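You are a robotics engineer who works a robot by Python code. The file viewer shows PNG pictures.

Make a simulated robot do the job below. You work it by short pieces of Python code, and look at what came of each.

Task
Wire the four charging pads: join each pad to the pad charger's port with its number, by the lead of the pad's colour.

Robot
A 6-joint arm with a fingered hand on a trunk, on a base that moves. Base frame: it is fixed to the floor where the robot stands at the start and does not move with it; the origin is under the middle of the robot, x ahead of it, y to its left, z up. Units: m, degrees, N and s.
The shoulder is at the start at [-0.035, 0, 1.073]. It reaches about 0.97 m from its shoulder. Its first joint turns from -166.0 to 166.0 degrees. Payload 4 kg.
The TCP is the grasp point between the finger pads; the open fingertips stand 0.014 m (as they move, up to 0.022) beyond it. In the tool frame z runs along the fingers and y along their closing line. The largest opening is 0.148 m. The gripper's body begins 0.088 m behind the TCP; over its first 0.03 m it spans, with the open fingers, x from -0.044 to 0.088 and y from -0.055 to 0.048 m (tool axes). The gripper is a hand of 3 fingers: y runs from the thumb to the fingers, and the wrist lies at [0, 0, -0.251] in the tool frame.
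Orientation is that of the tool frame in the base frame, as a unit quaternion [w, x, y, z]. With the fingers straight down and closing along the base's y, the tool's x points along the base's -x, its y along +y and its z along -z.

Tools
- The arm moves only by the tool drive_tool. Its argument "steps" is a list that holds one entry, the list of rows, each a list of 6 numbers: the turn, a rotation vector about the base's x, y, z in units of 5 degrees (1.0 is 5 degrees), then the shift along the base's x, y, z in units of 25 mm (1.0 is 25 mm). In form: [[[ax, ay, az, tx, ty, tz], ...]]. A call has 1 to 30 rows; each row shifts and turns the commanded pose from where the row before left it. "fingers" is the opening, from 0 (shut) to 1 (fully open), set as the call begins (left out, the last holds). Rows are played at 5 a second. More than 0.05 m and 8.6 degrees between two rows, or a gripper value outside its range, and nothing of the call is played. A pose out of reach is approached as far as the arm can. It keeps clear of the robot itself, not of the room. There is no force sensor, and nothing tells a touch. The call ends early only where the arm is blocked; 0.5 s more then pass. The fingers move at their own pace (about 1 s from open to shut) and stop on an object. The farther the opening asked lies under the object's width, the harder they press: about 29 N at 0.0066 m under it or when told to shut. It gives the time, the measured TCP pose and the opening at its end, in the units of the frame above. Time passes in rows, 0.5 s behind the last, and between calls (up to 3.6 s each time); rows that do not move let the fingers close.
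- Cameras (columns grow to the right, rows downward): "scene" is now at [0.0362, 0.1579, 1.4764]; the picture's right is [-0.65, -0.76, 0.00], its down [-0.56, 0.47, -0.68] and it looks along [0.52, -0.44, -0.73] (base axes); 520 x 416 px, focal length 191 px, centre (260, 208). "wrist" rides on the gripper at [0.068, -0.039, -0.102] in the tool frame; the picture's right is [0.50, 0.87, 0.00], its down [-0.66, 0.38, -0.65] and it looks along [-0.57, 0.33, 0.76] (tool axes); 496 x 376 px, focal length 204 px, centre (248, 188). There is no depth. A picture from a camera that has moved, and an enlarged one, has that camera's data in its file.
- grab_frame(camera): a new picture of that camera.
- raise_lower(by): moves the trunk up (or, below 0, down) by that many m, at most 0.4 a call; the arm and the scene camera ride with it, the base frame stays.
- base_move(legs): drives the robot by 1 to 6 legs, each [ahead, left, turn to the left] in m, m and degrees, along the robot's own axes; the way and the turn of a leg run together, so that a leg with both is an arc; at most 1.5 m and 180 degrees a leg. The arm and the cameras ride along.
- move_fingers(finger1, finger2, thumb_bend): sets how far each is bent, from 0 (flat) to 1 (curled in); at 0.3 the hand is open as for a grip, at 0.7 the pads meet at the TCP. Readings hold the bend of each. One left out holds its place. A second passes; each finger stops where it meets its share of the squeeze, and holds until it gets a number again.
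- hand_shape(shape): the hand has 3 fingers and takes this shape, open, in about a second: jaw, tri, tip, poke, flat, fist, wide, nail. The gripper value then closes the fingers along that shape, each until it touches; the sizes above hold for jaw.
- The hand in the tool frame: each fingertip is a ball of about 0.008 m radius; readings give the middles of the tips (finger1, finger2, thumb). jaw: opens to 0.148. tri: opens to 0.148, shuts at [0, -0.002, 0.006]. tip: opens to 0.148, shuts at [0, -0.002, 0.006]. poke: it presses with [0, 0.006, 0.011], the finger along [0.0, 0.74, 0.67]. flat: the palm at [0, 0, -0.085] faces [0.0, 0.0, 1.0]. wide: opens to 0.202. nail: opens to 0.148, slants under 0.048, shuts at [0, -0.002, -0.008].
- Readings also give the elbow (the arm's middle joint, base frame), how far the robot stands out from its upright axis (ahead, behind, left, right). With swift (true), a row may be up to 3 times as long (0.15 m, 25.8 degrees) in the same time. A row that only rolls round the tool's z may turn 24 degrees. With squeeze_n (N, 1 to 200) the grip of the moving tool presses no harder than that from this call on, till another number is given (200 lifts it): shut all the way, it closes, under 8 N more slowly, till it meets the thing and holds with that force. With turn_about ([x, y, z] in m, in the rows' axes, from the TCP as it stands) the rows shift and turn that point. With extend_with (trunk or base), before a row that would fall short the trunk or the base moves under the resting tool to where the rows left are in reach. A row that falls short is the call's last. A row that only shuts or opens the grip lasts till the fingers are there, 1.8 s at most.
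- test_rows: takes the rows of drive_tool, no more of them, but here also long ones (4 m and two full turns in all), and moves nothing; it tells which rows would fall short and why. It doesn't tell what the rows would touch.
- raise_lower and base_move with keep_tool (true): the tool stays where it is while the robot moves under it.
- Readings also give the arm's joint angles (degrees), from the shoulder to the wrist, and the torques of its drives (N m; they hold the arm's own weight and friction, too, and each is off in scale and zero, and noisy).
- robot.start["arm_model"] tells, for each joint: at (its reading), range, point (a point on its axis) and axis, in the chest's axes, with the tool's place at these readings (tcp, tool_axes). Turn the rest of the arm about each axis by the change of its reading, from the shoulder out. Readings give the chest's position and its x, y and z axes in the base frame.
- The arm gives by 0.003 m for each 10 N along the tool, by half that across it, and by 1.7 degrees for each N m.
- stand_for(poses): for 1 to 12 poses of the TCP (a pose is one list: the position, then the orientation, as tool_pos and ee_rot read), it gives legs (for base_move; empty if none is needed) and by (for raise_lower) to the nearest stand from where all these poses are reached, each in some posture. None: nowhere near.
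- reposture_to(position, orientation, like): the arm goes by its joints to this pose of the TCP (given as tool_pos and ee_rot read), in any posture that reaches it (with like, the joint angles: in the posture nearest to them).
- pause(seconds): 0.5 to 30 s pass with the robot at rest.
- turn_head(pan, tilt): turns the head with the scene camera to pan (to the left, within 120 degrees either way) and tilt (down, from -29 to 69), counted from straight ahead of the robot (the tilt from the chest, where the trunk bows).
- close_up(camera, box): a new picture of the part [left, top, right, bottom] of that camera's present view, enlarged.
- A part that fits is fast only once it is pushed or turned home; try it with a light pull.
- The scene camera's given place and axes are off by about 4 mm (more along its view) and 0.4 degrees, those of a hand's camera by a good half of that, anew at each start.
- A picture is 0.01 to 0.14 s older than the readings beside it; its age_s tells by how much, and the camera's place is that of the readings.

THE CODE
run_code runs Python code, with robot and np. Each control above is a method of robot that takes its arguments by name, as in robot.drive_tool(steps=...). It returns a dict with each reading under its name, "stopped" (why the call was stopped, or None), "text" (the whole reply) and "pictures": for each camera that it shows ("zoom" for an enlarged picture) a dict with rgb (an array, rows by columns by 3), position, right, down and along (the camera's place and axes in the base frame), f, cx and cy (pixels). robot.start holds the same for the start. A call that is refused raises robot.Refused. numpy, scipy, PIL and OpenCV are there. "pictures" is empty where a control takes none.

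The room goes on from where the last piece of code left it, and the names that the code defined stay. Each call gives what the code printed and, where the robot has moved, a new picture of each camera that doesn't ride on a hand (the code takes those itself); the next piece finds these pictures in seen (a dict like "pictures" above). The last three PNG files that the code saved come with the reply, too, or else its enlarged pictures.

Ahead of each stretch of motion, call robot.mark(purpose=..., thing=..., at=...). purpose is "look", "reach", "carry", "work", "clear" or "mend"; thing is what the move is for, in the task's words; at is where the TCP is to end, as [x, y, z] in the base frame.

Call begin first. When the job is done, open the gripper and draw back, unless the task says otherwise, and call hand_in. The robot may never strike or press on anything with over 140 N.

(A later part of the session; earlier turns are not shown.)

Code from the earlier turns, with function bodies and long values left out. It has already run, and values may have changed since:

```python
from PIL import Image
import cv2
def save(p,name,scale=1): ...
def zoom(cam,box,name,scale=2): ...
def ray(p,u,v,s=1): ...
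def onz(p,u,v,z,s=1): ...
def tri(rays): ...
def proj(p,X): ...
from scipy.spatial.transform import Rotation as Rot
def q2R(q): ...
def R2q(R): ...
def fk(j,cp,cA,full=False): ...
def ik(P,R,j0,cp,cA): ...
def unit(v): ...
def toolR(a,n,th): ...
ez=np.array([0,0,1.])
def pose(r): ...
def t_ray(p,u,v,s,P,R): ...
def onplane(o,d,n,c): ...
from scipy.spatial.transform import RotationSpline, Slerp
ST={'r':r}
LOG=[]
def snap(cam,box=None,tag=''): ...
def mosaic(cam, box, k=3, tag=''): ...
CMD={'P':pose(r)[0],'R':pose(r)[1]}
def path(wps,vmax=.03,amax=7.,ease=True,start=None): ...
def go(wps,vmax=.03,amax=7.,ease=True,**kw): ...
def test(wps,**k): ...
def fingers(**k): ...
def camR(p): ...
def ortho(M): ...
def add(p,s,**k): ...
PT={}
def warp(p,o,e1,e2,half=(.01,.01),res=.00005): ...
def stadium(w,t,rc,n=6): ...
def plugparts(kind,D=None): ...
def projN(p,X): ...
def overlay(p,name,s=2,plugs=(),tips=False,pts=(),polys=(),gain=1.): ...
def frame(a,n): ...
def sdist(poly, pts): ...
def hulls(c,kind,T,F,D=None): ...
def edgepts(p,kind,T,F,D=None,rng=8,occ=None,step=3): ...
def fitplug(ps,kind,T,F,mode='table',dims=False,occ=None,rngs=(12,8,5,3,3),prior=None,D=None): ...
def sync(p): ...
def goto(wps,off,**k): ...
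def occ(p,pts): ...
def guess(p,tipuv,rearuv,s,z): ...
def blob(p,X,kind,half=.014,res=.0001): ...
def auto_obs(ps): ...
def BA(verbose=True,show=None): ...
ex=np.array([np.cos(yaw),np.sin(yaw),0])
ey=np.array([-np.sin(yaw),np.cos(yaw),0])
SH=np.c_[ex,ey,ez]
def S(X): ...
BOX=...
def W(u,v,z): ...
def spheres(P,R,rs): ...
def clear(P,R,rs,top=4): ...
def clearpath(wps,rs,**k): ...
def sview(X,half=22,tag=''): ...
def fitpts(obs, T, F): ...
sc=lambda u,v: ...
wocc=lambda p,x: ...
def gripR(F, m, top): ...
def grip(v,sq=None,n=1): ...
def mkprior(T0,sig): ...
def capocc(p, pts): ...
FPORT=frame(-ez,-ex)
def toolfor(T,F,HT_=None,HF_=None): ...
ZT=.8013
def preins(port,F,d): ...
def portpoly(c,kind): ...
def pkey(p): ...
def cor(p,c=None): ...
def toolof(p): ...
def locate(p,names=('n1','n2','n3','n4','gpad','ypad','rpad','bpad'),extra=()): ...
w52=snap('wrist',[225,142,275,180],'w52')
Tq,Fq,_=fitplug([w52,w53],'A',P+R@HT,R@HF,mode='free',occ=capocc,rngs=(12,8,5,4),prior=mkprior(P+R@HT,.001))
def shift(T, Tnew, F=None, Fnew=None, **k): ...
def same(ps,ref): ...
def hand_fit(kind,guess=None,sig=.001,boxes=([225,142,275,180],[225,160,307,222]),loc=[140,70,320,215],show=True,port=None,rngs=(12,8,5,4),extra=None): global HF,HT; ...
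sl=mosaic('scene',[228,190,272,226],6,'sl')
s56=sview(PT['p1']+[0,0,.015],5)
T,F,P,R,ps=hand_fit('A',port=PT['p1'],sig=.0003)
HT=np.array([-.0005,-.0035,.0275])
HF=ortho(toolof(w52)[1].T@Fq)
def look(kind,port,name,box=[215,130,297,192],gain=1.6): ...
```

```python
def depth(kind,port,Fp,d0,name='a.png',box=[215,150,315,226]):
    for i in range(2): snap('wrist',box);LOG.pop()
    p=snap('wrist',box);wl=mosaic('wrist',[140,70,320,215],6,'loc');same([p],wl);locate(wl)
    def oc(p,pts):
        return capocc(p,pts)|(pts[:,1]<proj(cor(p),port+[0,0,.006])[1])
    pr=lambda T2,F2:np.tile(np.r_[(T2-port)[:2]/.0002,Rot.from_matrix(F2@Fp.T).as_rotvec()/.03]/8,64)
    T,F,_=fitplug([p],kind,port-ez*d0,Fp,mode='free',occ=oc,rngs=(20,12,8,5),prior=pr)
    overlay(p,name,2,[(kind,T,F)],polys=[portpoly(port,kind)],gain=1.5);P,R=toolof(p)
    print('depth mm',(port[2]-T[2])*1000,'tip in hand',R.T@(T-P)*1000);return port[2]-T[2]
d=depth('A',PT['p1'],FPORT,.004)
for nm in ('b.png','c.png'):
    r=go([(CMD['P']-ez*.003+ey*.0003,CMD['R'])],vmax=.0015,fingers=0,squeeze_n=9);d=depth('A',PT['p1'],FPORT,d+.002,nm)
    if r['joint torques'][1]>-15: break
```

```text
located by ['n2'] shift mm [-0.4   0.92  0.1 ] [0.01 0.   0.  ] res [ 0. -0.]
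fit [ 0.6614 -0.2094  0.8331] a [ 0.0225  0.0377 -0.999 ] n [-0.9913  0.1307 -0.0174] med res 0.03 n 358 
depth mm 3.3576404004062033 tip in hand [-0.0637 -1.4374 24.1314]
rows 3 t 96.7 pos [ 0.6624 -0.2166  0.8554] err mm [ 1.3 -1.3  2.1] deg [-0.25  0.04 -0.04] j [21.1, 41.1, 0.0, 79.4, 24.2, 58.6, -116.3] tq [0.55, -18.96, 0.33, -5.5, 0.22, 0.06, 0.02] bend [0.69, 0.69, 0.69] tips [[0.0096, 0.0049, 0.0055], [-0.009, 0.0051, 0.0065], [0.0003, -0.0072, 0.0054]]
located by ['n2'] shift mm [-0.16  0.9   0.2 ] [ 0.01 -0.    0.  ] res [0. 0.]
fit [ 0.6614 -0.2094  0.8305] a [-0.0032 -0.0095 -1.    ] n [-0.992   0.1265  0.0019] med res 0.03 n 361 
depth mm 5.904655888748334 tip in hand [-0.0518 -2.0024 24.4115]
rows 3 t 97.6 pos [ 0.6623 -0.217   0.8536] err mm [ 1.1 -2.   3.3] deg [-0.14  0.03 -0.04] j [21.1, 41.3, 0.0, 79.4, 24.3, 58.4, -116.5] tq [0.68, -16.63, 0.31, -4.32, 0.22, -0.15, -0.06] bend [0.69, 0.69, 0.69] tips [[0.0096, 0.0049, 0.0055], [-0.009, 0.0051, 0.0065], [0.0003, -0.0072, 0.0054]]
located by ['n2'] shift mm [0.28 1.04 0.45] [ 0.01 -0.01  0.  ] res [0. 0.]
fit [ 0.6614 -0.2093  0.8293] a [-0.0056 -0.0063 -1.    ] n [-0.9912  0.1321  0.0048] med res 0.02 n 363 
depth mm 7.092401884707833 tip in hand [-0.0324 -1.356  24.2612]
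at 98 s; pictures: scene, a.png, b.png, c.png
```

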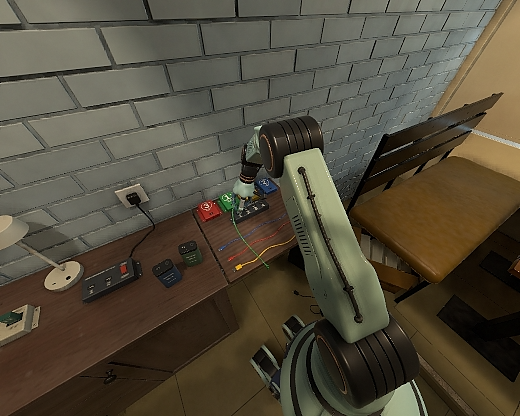

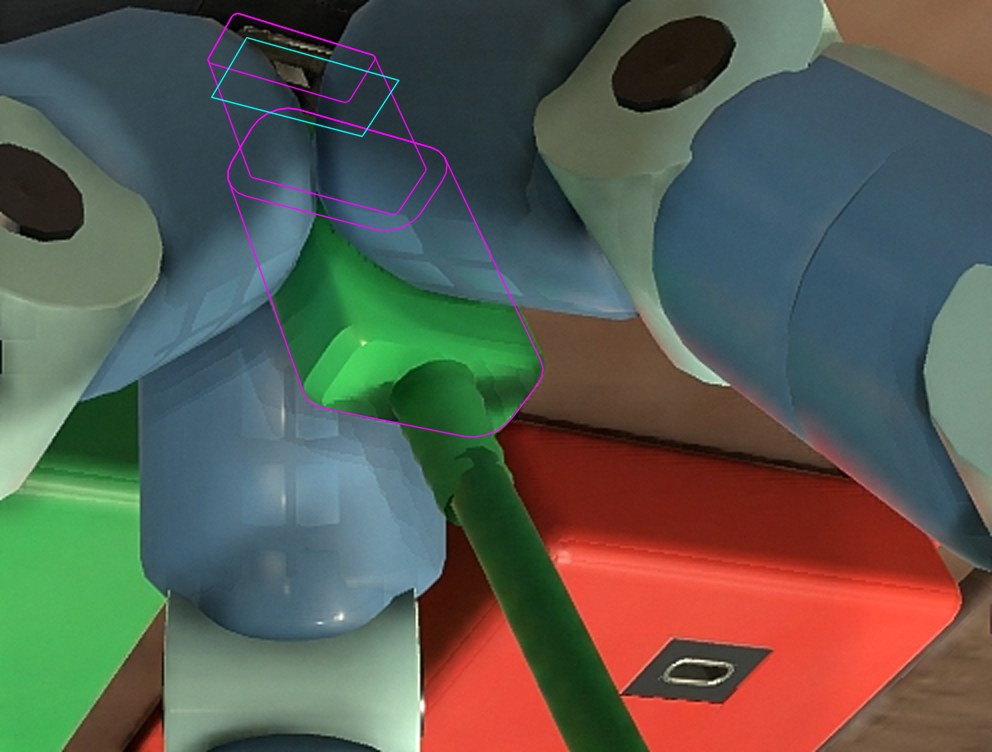

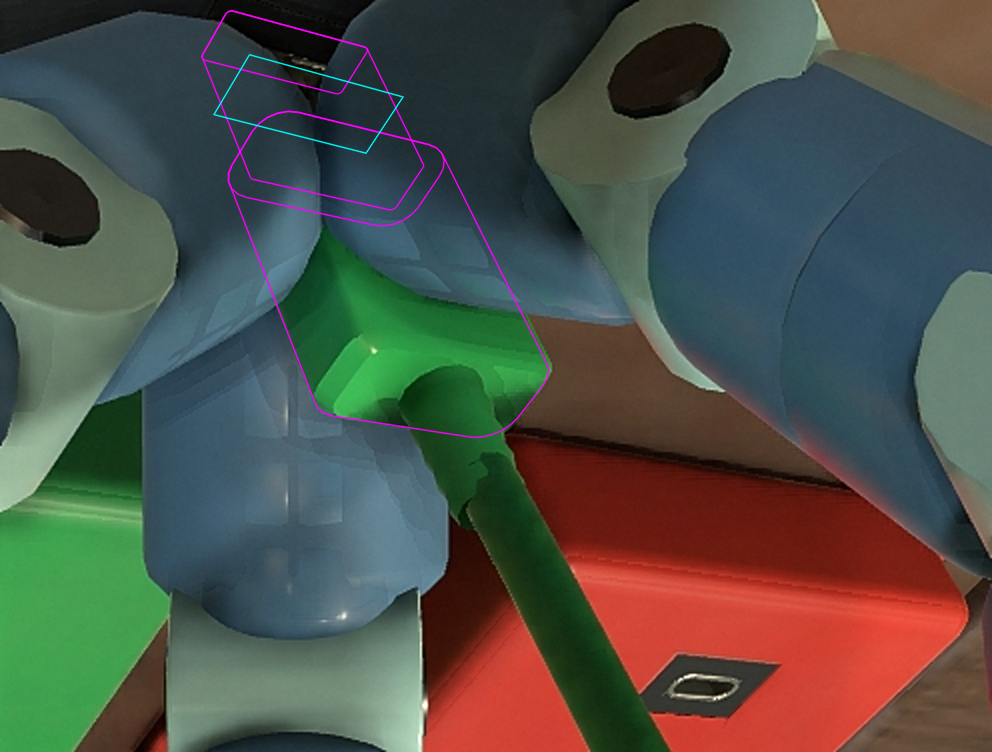

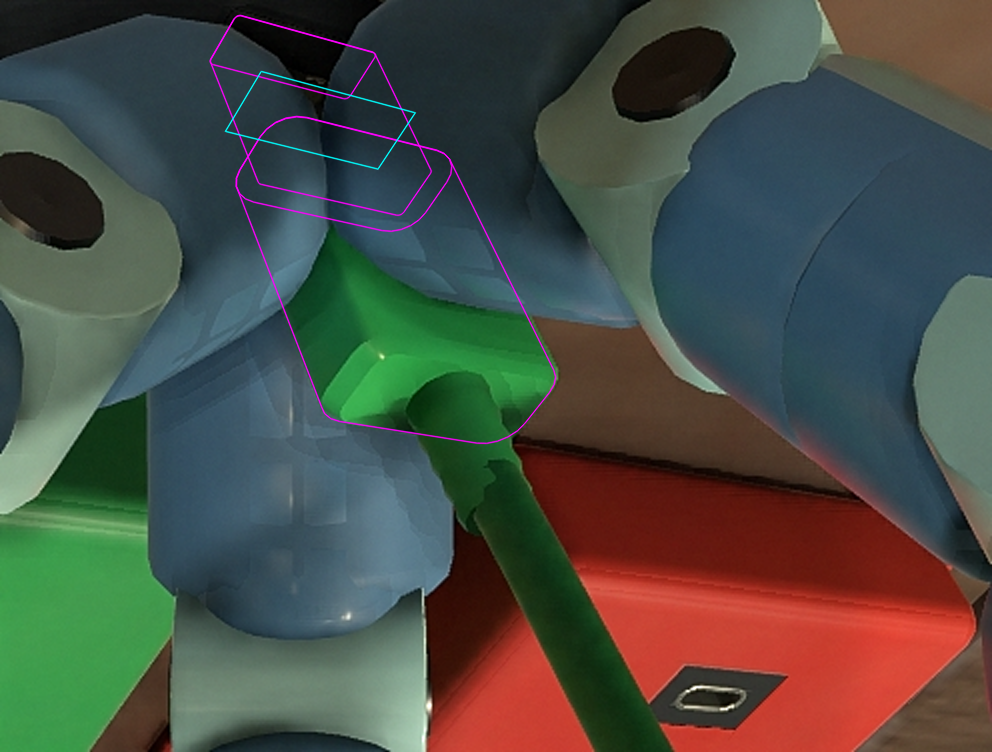

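```python
for nm in ('a.png','b.png','c.png'):
    r=go([(CMD['P']-ez*.003-ey*.0003,CMD['R'])],vmax=.0015);d0=d;d=depth('A',PT['p1'],FPORT,d+.0015,nm)
    if r['joint torques'][1]>-11 or d-d0<.0003: break
```

```text
rows 3 t 98.4 pos [ 0.6615 -0.2155  0.8513] err mm [ 0.4 -0.2  4. ] deg [-0.14  0.03 -0.04] j [21.1, 41.4, 0.0, 79.5, 24.4, 58.2, -116.6] tq [0.32, -15.91, 0.29, -3.19, 0.1, -0.15, -0.02] bend [0.69, 0.69, 0.69] tips [[0.008, 0.0042, 0.0041], [-0.0082, 0.0049, 0.0044], [0.0001, -0.0072, 0.0044]]
located by ['n2'] shift mm [1.22 0.56 0.75] [ 0.   -0.01 -0.  ] res [0.   0.01]
fit [ 0.6614 -0.2093  0.8292] a [ 0.011   0.0022 -0.9999] n [-0.9918  0.1277 -0.0107] med res 0.01 n 360 
depth mm 7.24069029518104 tip in hand [-0.2772 -0.9215 22.8636]
at 98 s; pictures: scene, a.png
```

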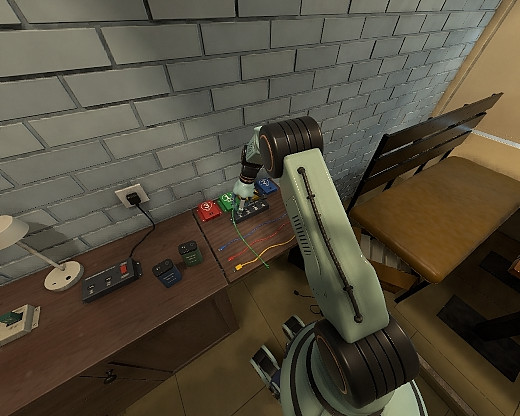

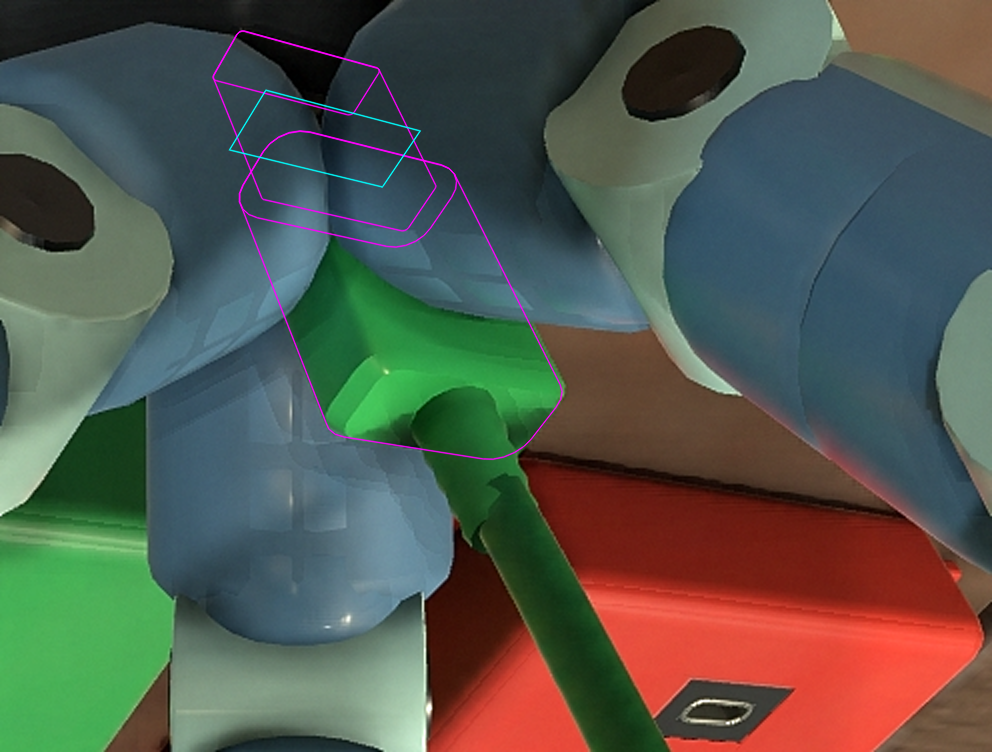

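```python
r=go([(CMD['P']-ez*.004,CMD['R'])],vmax=.0015,fingers=0,squeeze_n=14);d=depth('A',PT['p1'],FPORT,d+.0005,'a.png')
s57=sview(PT['p1']+[0,0,.015],6);sl=mosaic('scene',[228,190,272,226],6,'sl');same([s57],sl);locate(sl)
overlay(s57,'b.png',2,[('A',PT['p1']-ez*d,FPORT)],gain=1.6)
```

```text
rows 3 t 99.2 pos [ 0.6617 -0.2167  0.847 ] err mm [ 0.6 -1.4  3.7] deg [-0.14  0.03 -0.04] j [21.1, 41.7, 0.0, 79.5, 24.5, 57.9, -116.8] tq [-0.18, -15.06, 0.23, -2.85, 0.1, -0.35, -0.01] bend [0.69, 0.7, 0.69] tips [[0.008, 0.0042, 0.0041], [-0.0082, 0.0049, 0.0044], [0.0003, -0.0051, 0.0029]]
located by ['n2'] shift mm [-0.35  1.87  0.46] [ 0.02 -0.    0.01] res [0.01 0.  ]
fit [ 0.6614 -0.2093  0.8258] a [-0.0019  0.0004 -1.    ] n [-0.9916  0.1295  0.0019] med res 0.02 n 353 
depth mm 10.64911588778672 tip in hand [ 0.0243 -0.46   22.7102]
located by ['n2', 'n3', 'n4'] shift mm [-0.24  0.74  1.1 ] [ 0.07 -0.04 -0.11] res [-0.13 -0.08  0.06  0.03  0.07  0.05]
at 99 s; pictures: scene, a.png, b.png
```

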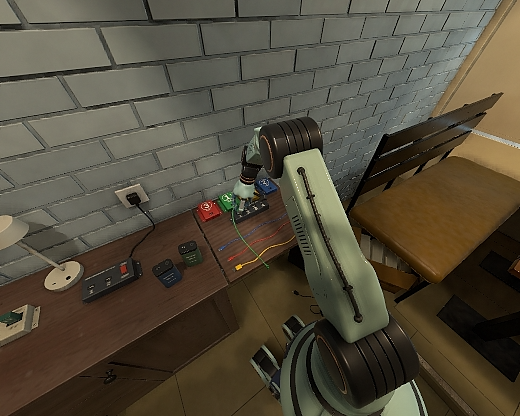

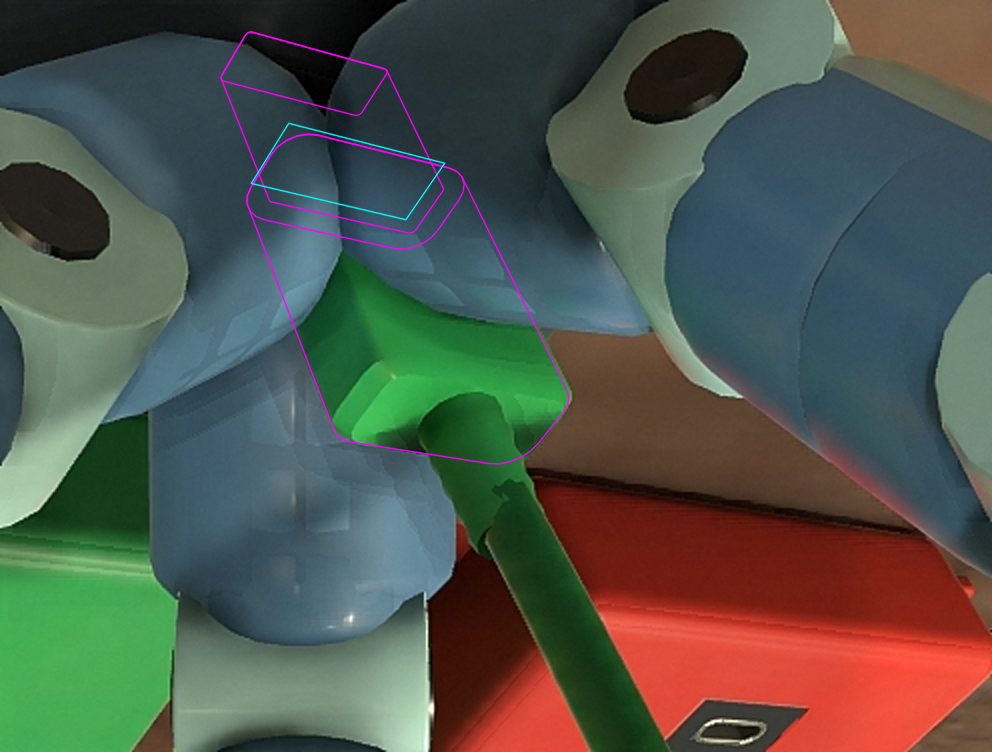

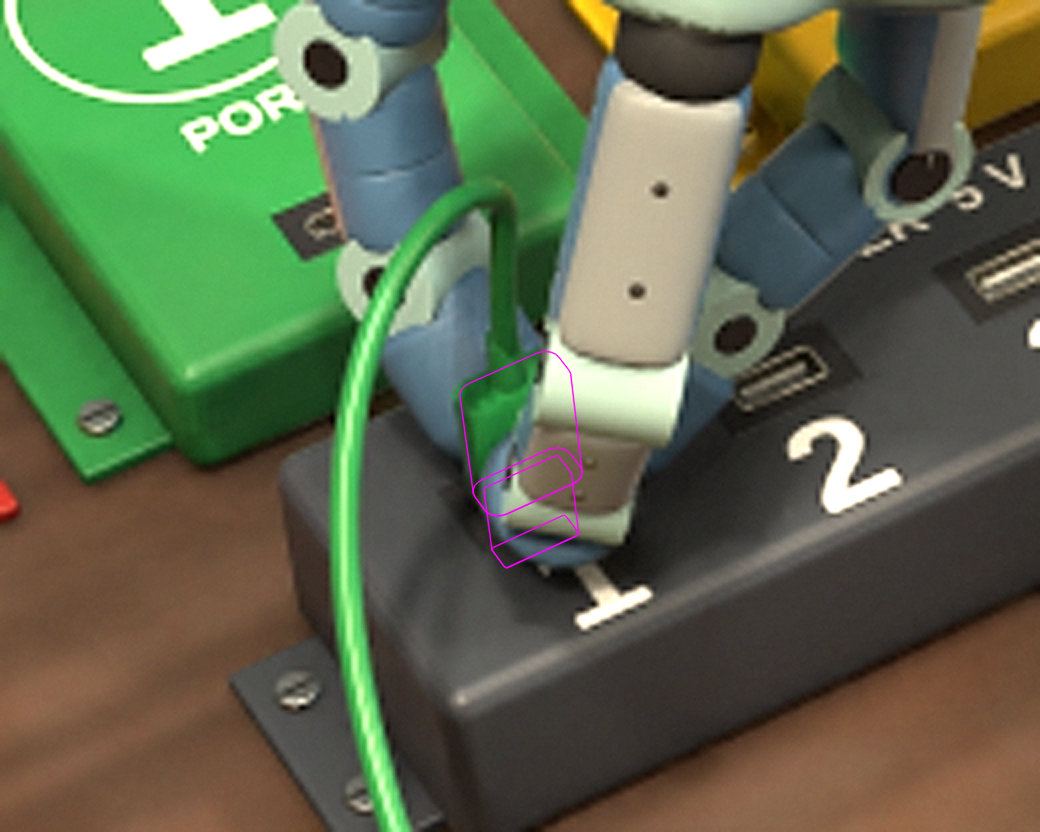

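```python
r=go([(CMD['P']+ez*.009+ey*.001,CMD['R'])],vmax=.003,fingers=.1)
d=depth('A',PT['p1'],FPORT,d,'a.png')
r=grip(0,10)
r=go([(CMD['P']-ez*.0075,CMD['R'])],vmax=.002);d=depth('A',PT['p1'],FPORT,d,'b.png')
```

```text
rows 4 t 100.3 pos [ 0.6617 -0.2153  0.8517] err mm [ 0.4 -1.  -0.6] deg [-0.13  0.12  0.09] j [20.9, 41.1, 0.0, 79.7, 24.3, 58.2, -116.4] tq [1.37, -21.45, 0.3, -6.09, 0.27, 0.19, 0.02] bend [0.67, 0.67, 0.67] tips [[0.0122, 0.0074, 0.005], [-0.0129, 0.0065, 0.0052], [0.0002, -0.0112, 0.0044]]
located by ['n2'] shift mm [0.15 1.19 0.42] [ 0.01 -0.    0.  ] res [0. 0.]
fit [ 0.6614 -0.2094  0.8259] a [ 0.0173 -0.0016 -0.9998] n [-0.993   0.1171 -0.0174] med res 0.07 n 372 
depth mm 10.492946527223435 tip in hand [-0.3197 -4.1803 25.157 ]
None t 101.0 pos [0.6618, -0.215, 0.8518] width 0.0089 bend [0.68, 0.68, 0.67] tips [[0.0107, 0.0047, 0.0064], [-0.0102, 0.0048, 0.0059], [-0.0007, -0.0118, 0.0053]] tq [1.98, -21.49, 0.22, -6.26, 0.14, -0.14, 0.0]
rows 5 t 102.5 pos [ 0.6628 -0.2152  0.8482] err mm [ 1.5 -0.9  3.4] deg [-0.25 -0.02  0.3 ] j [21.0, 41.4, 0.0, 79.7, 24.4, 57.7, -116.6] tq [0.06, -16.88, 0.13, -3.99, 0.27, -0.19, 0.0] bend [0.69, 0.69, 0.68] tips [[0.0096, 0.004, 0.0045], [-0.0093, 0.0036, 0.0051], [-0.0006, -0.0076, 0.0026]]
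located by ['n2'] shift mm [-0.44  1.16  0.15] [0.01 0.   0.01] res [ 0.01 -0.  ]
fit [ 0.6614 -0.2093  0.8259] a [ 0.0072  0.009  -0.9999] n [-0.9907  0.1359 -0.0059] med res 0.01 n 358 
depth mm 10.510694325776448 tip in hand [-0.3844 -2.1943 23.4088]
at 103 s; pictures: scene, a.png, b.png
```

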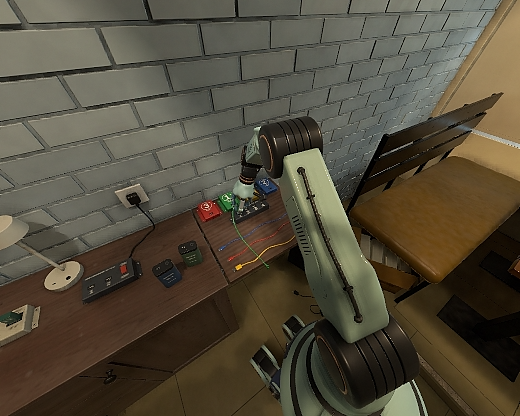

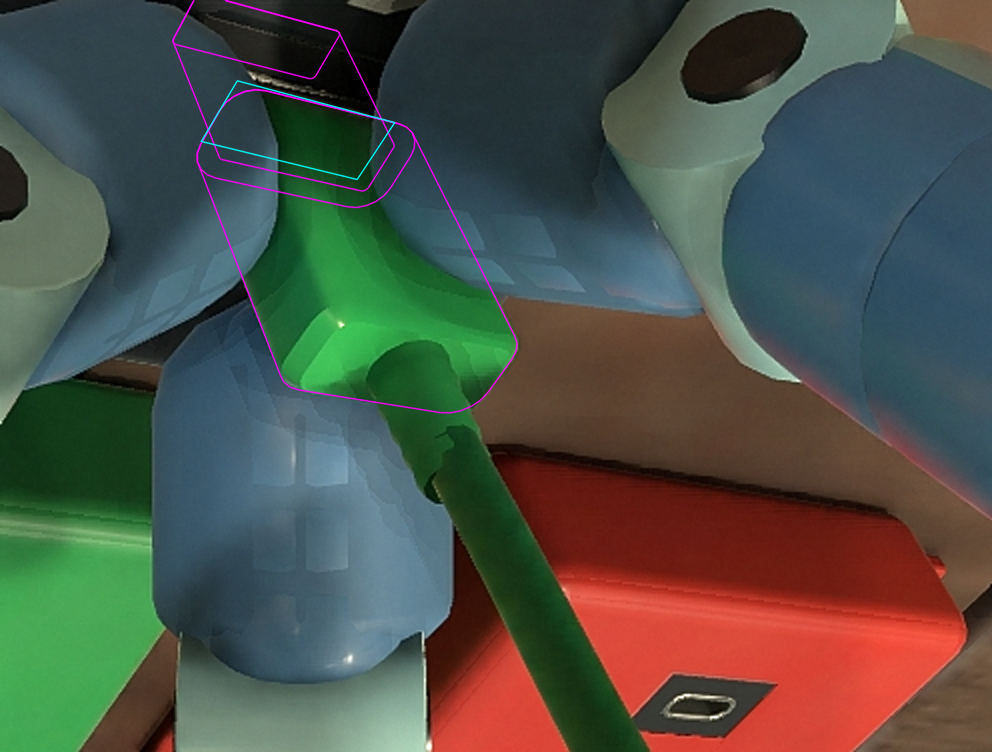

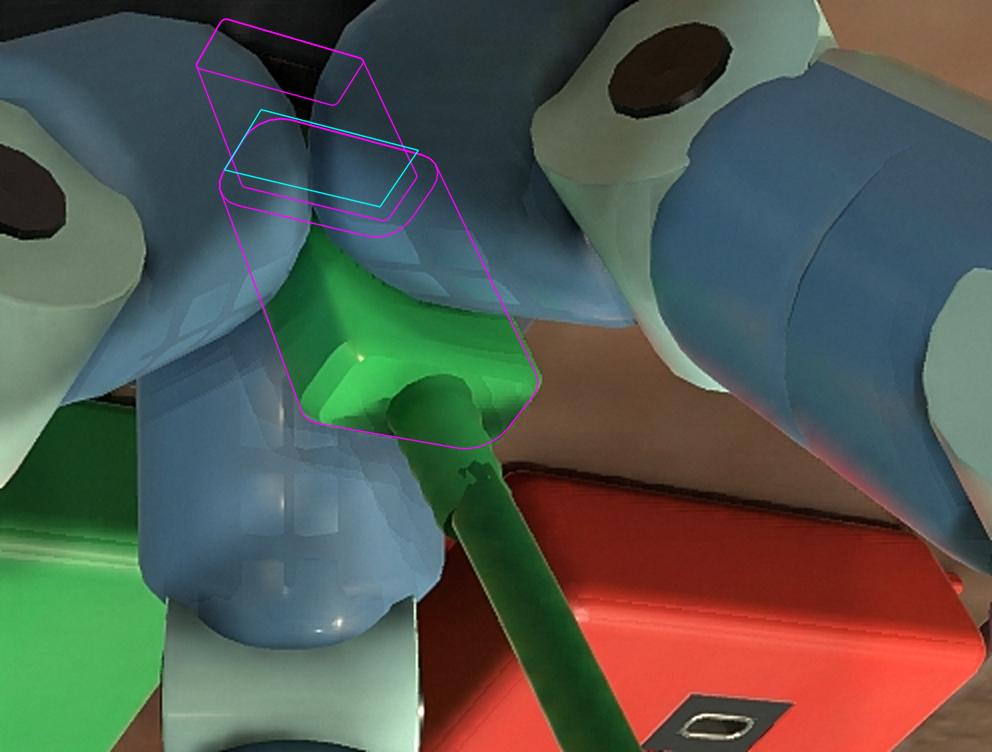

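```python
r=go([(CMD['P']+ez*.0105,CMD['R'])],vmax=.003);d=depth('A',PT['p1'],FPORT,d,'a.png')
s58=mosaic('scene',[175,150,335,295],5,'s58');save(s58,'b.png',1.3)
```

```text
rows 4 t 103.7 pos [ 0.6619 -0.215   0.852 ] err mm [ 0.6 -0.7 -3.3] deg [-0.23  0.21  0.34] j [20.9, 41.0, 0.0, 79.7, 24.2, 58.2, -116.2] tq [1.49, -26.89, 0.06, -8.4, 1.05, 0.67, -0.05] bend [0.69, 0.7, 0.68] tips [[0.0096, 0.004, 0.0045], [-0.0087, 0.0032, 0.0054], [0.0004, -0.01, 0.0037]]
located by ['n2'] shift mm [-0.81  1.41  0.04] [0.01 0.   0.01] res [ 0.01 -0.  ]
fit [ 0.6614 -0.2094  0.8256] a [-0.0069 -0.026  -0.9996] n [-0.9913  0.1319  0.0034] med res 0.04 n 358 
depth mm 10.839184712648775 tip in hand [-0.4074 -4.4059 25.8993]
at 104 s; pictures: scene, a.png, b.png
```

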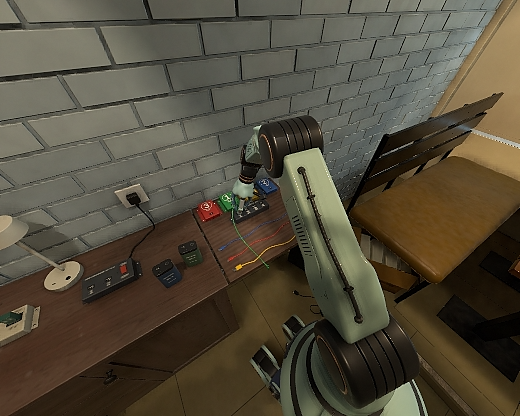

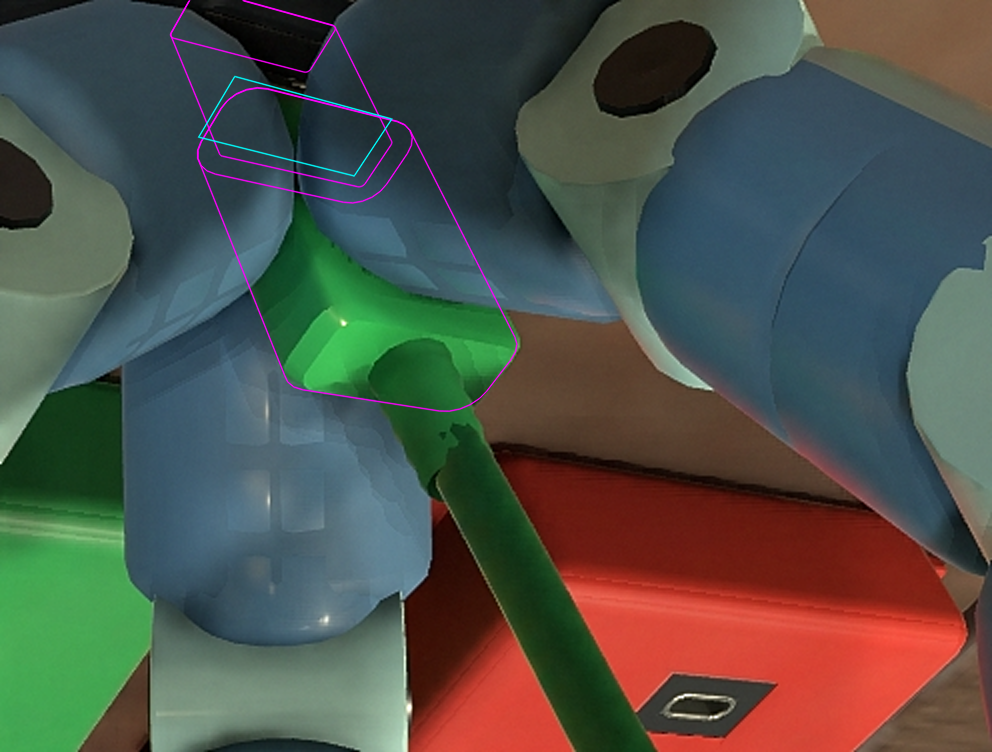

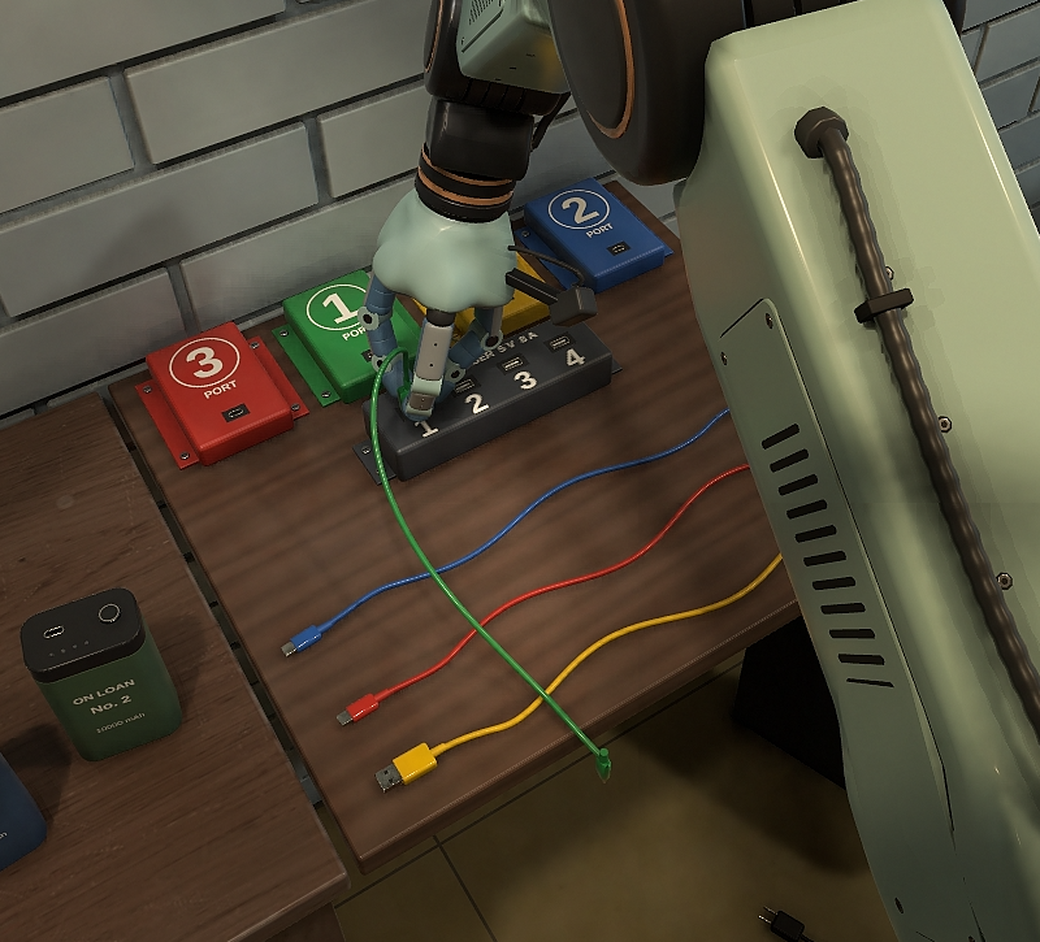

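```python
robot.mark(purpose='clear',thing='green lead, A plug',at=[0.66,-0.235,0.95])
BOX['gA']=(list(S(PT['p1'])+[-.004,-.008,0]),list(S(PT['p1'])+[.004,.008,.035]))
print(S(onz(cor(s58),604,770,.775,1.3)),S(onz(cor(s58),585,730,ZT,1.3)))
r=go([(CMD['P']-ez*.003,CMD['R'])],fingers=.22)
Rc=CMD['R'];P0=CMD['P'].copy()
RC=toolR(-ex,ez,8)
r=go([(P0+ez*.085-ey*.02,Rc)],vmax=.02)
robot.mark(purpose='reach',thing='green lead, small plug',at=[0.38,-0.17,0.79])
wps=[(W(.56,-.14,.96),Slerp([0,1],Rot.from_matrix([Rc,RC]))(.45).as_matrix()),(W(.405,-.11,.87),RC)]
test(wps)
s59=mosaic('scene',[175,150,335,295],5,'s59');save(s59,'b.png',1.3)
```

```text
[ 0.4194 -0.102   0.775 ] [ 0.436  -0.0988  0.8013]
rows 1 t 104.3 pos [ 0.6622 -0.2151  0.8525] err mm [ 0.9 -0.8  0.2] deg [-0.23  0.23  0.22] j [20.9, 41.1, 0.0, 79.6, 24.3, 58.2, -116.3] tq [1.89, -21.94, -0.15, -6.65, 0.35, 0.16, 0.01] bend [0.68, 0.68, 0.66] tips [[0.012, 0.0057, 0.0068], [-0.0116, 0.0037, 0.0048], [0.0001, -0.012, 0.0039]]
rows 5 t 105.8 pos [ 0.6602 -0.2349  0.9373] err mm [ 1.6 -0.7  0. ] deg [-0.23  0.23  0.22] j [23.4, 35.2, 0.0, 75.6, 22.3, 68.2, -114.3] tq [1.86, -20.41, 0.16, -7.18, 0.23, 0.14, 0.02] bend [0.61, 0.62, 0.61] tips [[0.0213, 0.0123, 0.0056], [-0.0213, 0.0118, 0.0059], [-0.0005, -0.0248, 0.0054]]
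14 every row is in reach
fingertips at the last pose, as now bent (base frame): [[0.401, -0.144, 0.863], [0.395, -0.185, 0.862], [0.362, -0.16, 0.868]]
0 [ 0.659 -0.234  0.937] [  23.   35.    0.   76.   23.   68. -114.] 0.0
4 [ 0.584 -0.223  0.958] [ 23.  21.   0.  96.  19.  58. -90.] 0.0
8 [ 0.498 -0.204  0.953] [ 22.  10.   0. 115.  12.  50. -58.] 0.0
12 [ 0.412 -0.174  0.895] [ 17.   8.   0. 131.   5.  38. -22.] 0.0
14 [ 0.387 -0.163  0.87 ] [ 16.   9.   0. 136.   3.  33. -10.] 0.0
at 106 s; pictures: scene, b.png
```

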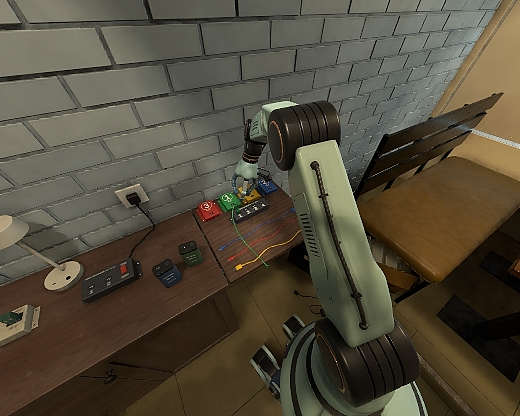

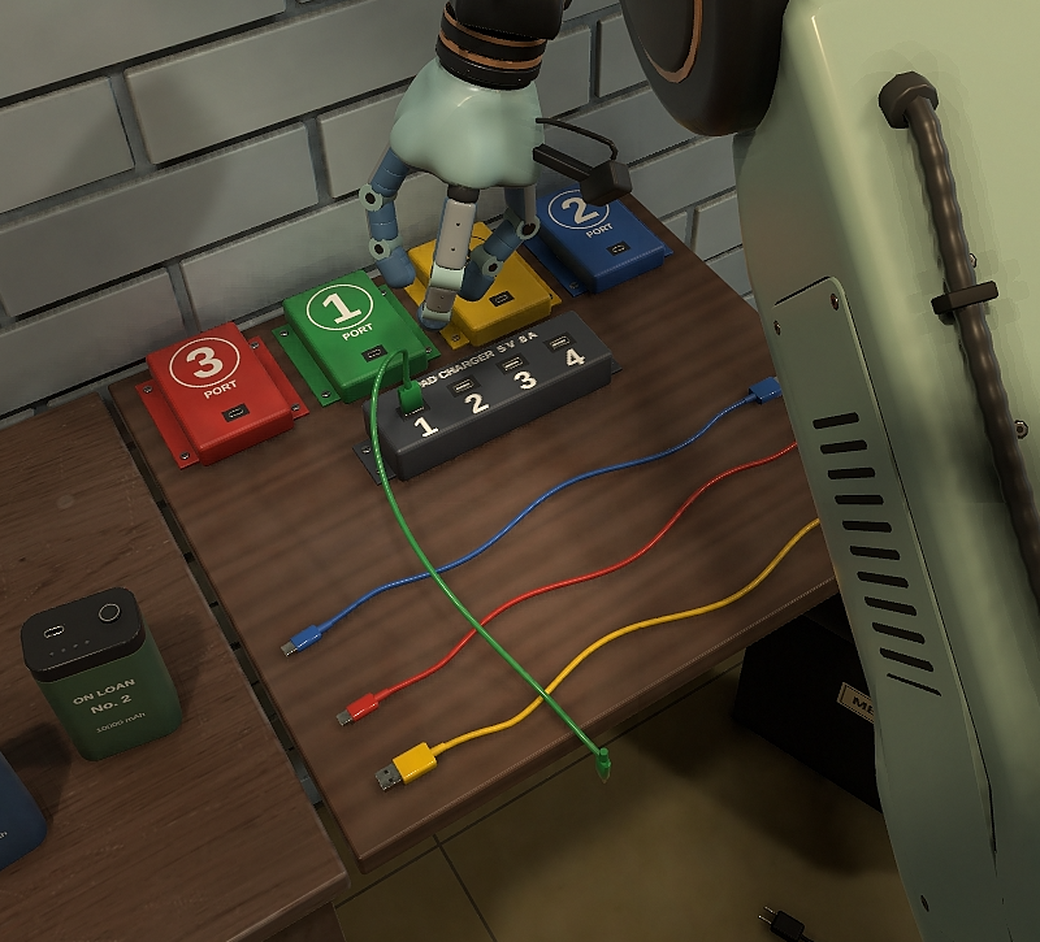

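```python
r=go(wps)
w60=mosaic('wrist',[170,70,350,210],5,'w60');save(w60,'a.png',1)
s60=sview(W(.42,-.10,.785),8);save(s60,'b.png',2)
```

```text
rows 14 t 109.1 pos [ 0.3866 -0.163   0.8701] err mm [-0.1 -0.   0.1] deg [ 0.03 -0.12  0.01] j [15.5, 9.4, 0.0, 136.0, 3.0, 33.2, -10.3] tq [1.49, -11.2, 0.15, -4.53, 0.11, 0.14, -0.03] bend [0.61, 0.62, 0.61] tips [[0.0213, 0.0123, 0.0056], [-0.0213, 0.0118, 0.0059], [-0.0005, -0.0248, 0.0054]]
at 109 s; pictures: scene, a.png, b.png
```

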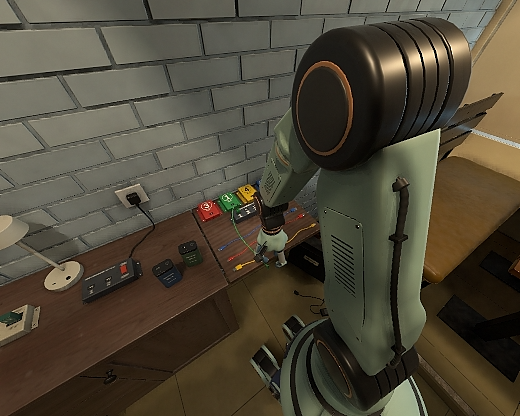

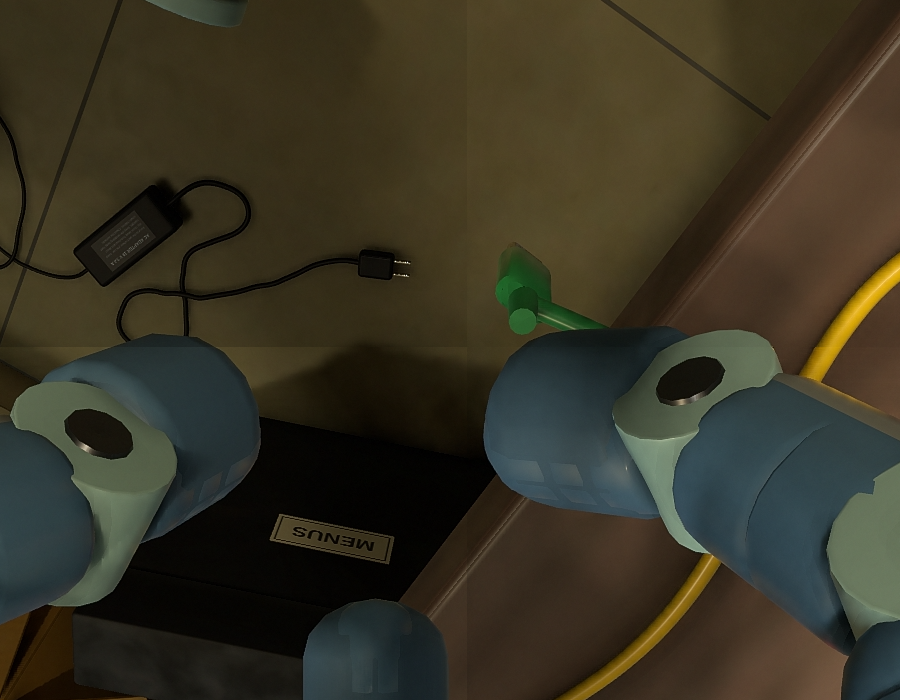

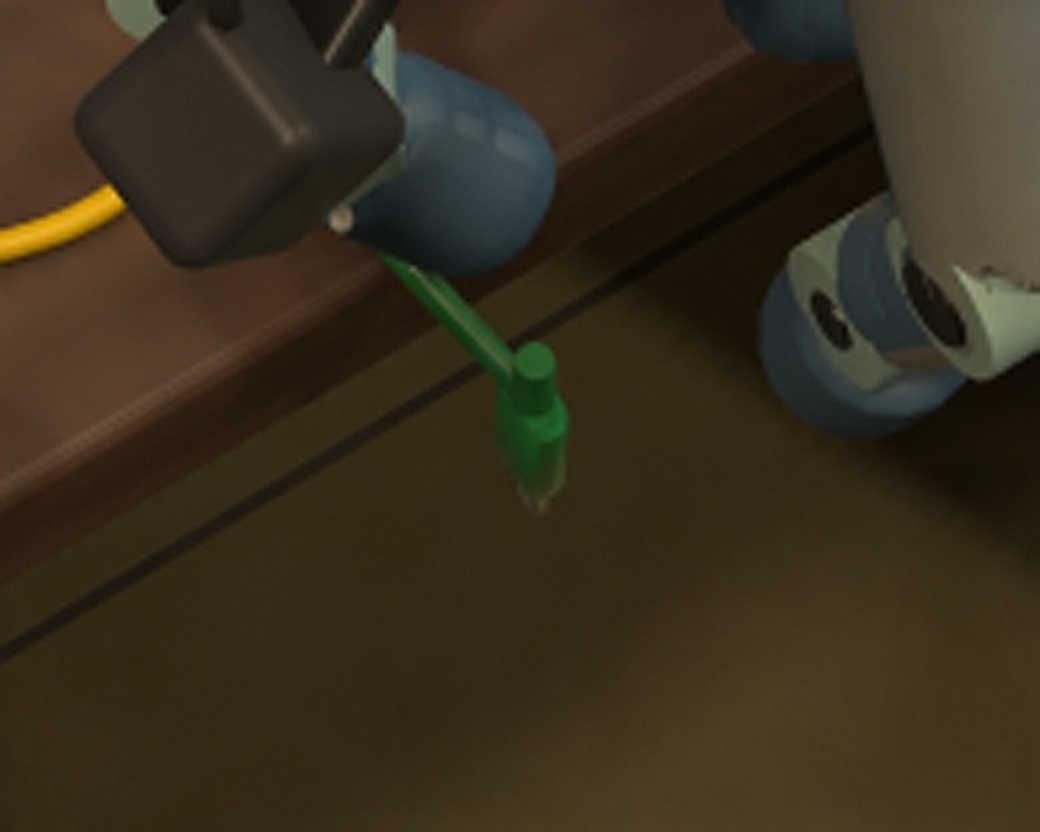

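```python
w=snap('wrist');s=snap('scene')
X=W(.415,-.10,.775)
print(proj(cor(w),X),proj(cor(s),X))
u=proj(cor(w),X)
wz=snap('wrist',[u[0]-41.3,u[1]-31.3,u[0]+41.3,u[1]+31.3])
u=proj(cor(s),X)
sz=snap('scene',[u[0]-27.5,u[1]-22,u[0]+27.5,u[1]+22])
save(w,'a.png',2);save(wz,'b.png',2);save(sz,'c.png',2)
print(ST['r']['text'])
```

```text
[272.731  122.6727] [268.0627 269.5896]
t: 109.1
tool_pos: [0.3866, -0.163, 0.8701]
ee_rot: [-0.052, 0.751, 0.657, -0.045]
width: 0.0323
shape: jaw
bend: [0.61, 0.62, 0.61]
fingertips: [[0.0213, 0.0123, 0.0056], [-0.0213, 0.0118, 0.0059], [-0.0005, -0.0248, 0.0054]]
joint angles: [15.5, 9.4, 0.0, 136.0, 3.0, 33.2, -10.3]
joint torques: [1.49, -11.2, 0.15, -4.53, 0.11, 0.14, -0.03]
elbow: [0.2473, -0.1059, 1.4151]
joints allow a turn about the tool's z of: [180.0, -160.0]
trunk travel left (down, up): [-0.225, 0.092]
robot x, y, heading: [0.1291, -0.0757, -0.1]
stands out: [0.348, 0.302, 0.359, 0.26]
chest position: [0.0647, -0.0802, 1.0781]
chest axes: [[0.9857, 0.0, -0.1685], [0.0, 1.0, 0.0], [0.1685, 0.0, 0.9857]]
head pan, tilt: [-40.4, 47.0]
at 109 s; pictures: a.png, b.png, c.png
```

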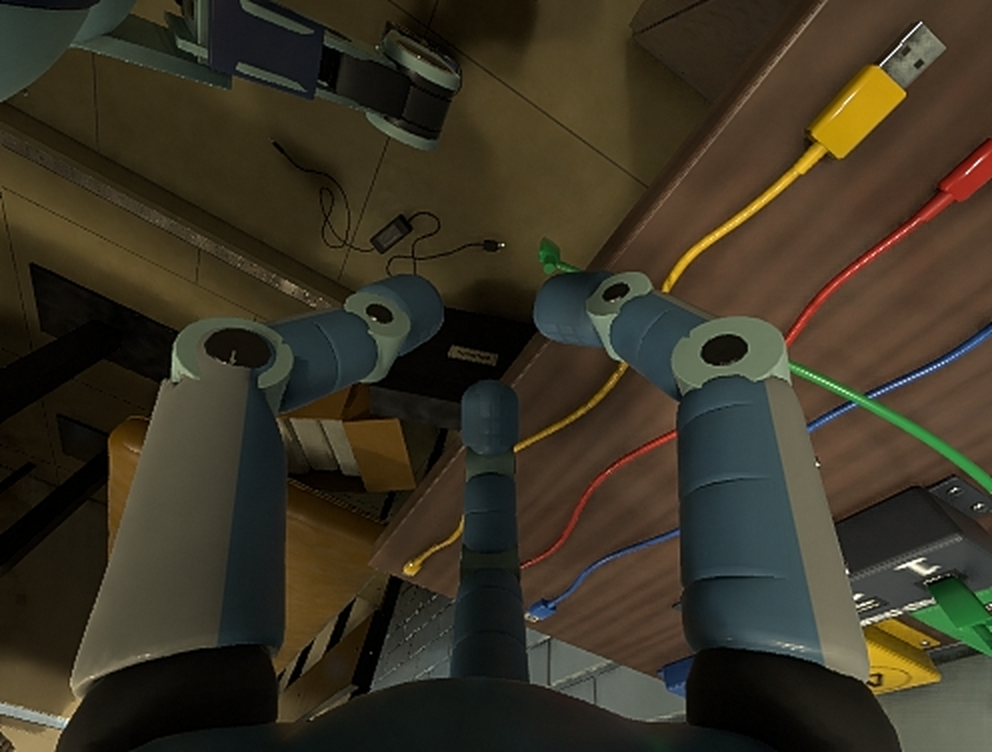

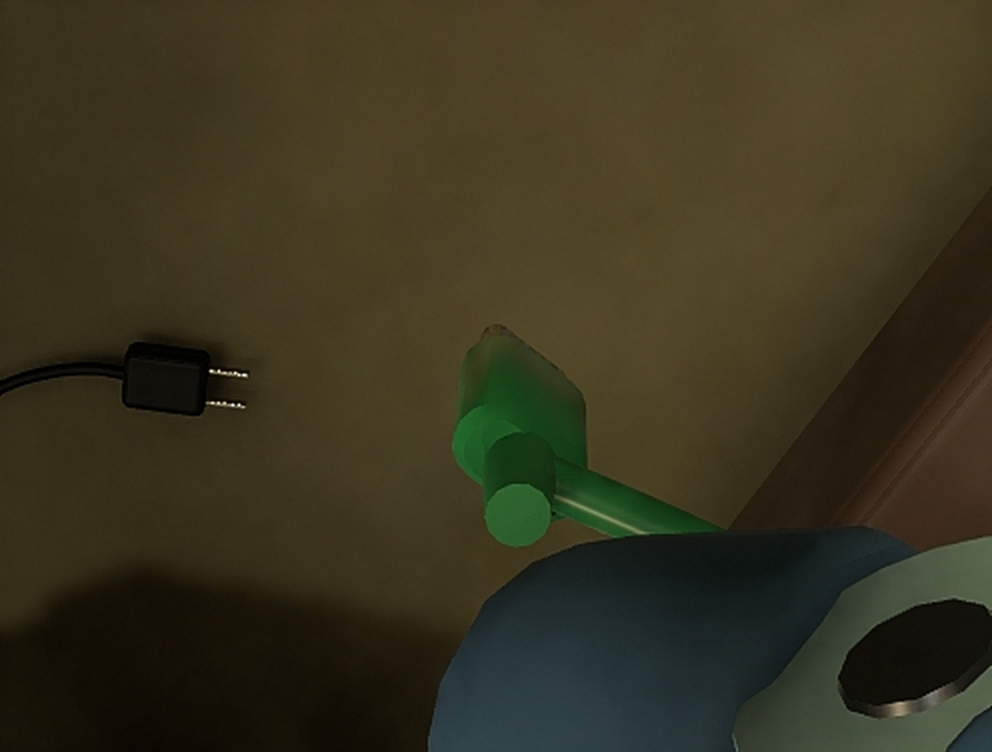

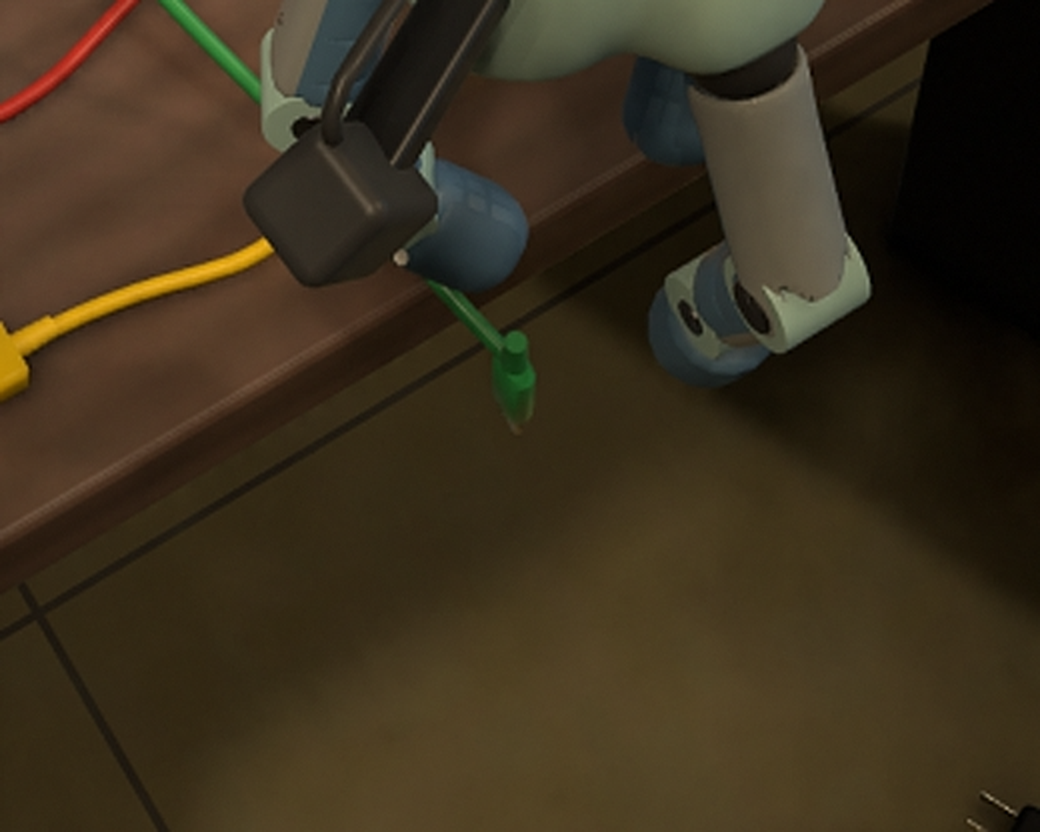

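```python
Xs,e=tri([ray(cor(wz),518,515,2),ray(cor(sz),516,343,2)]);print('relief top',S(Xs),e)
Xt,e=tri([ray(cor(wz),524,347,2),ray(cor(sz),515,421,2)]);print('tip',S(Xt),e, np.linalg.norm(Xt-Xs), SH.T@unit(Xt-Xs))
def crop(p,box,name,s,gain=1.):
    im=np.clip(p['rgb'][box[1]:box[3],box[0]:box[2]]*float(gain),0,255).astype(np.uint8)
    Image.fromarray(cv2.resize(im,None,fx=s,fy=s,interpolation=cv2.INTER_CUBIC)).save(name)
def avg(cam,box,n=6):
    ps=[snap(cam,box) for i in range(n)]
    for i in range(n-1): LOG.pop()
    q=dict(ps[-1]);q['rgb']=np.mean([p['rgb'] for p in ps],0).round().astype(np.uint8);return q
u=proj(cor(w),(Xs+Xt)/2);wz2=avg('wrist',[u[0]-20,u[1]-15.2,u[0]+20,u[1]+15.2])
u=proj(cor(s),(Xs+Xt)/2);sz2=avg('scene',[u[0]-10,u[1]-8,u[0]+10,u[1]+8])
overlay(wz2,'a.png',2,gain=2.2);overlay(sz2,'b.png',2,gain=2.2)
```

```text
relief top [ 0.4169 -0.0992  0.8043] [0.0002646714765826952, 0.00026467147658269146]
tip [ 0.4165 -0.0993  0.7697] [0.0008685907515294051, 0.0008685907515294433] 0.03468497519120335 [-0.0129 -0.0017 -0.9999]
at 109 s; pictures: a.png, b.png
```

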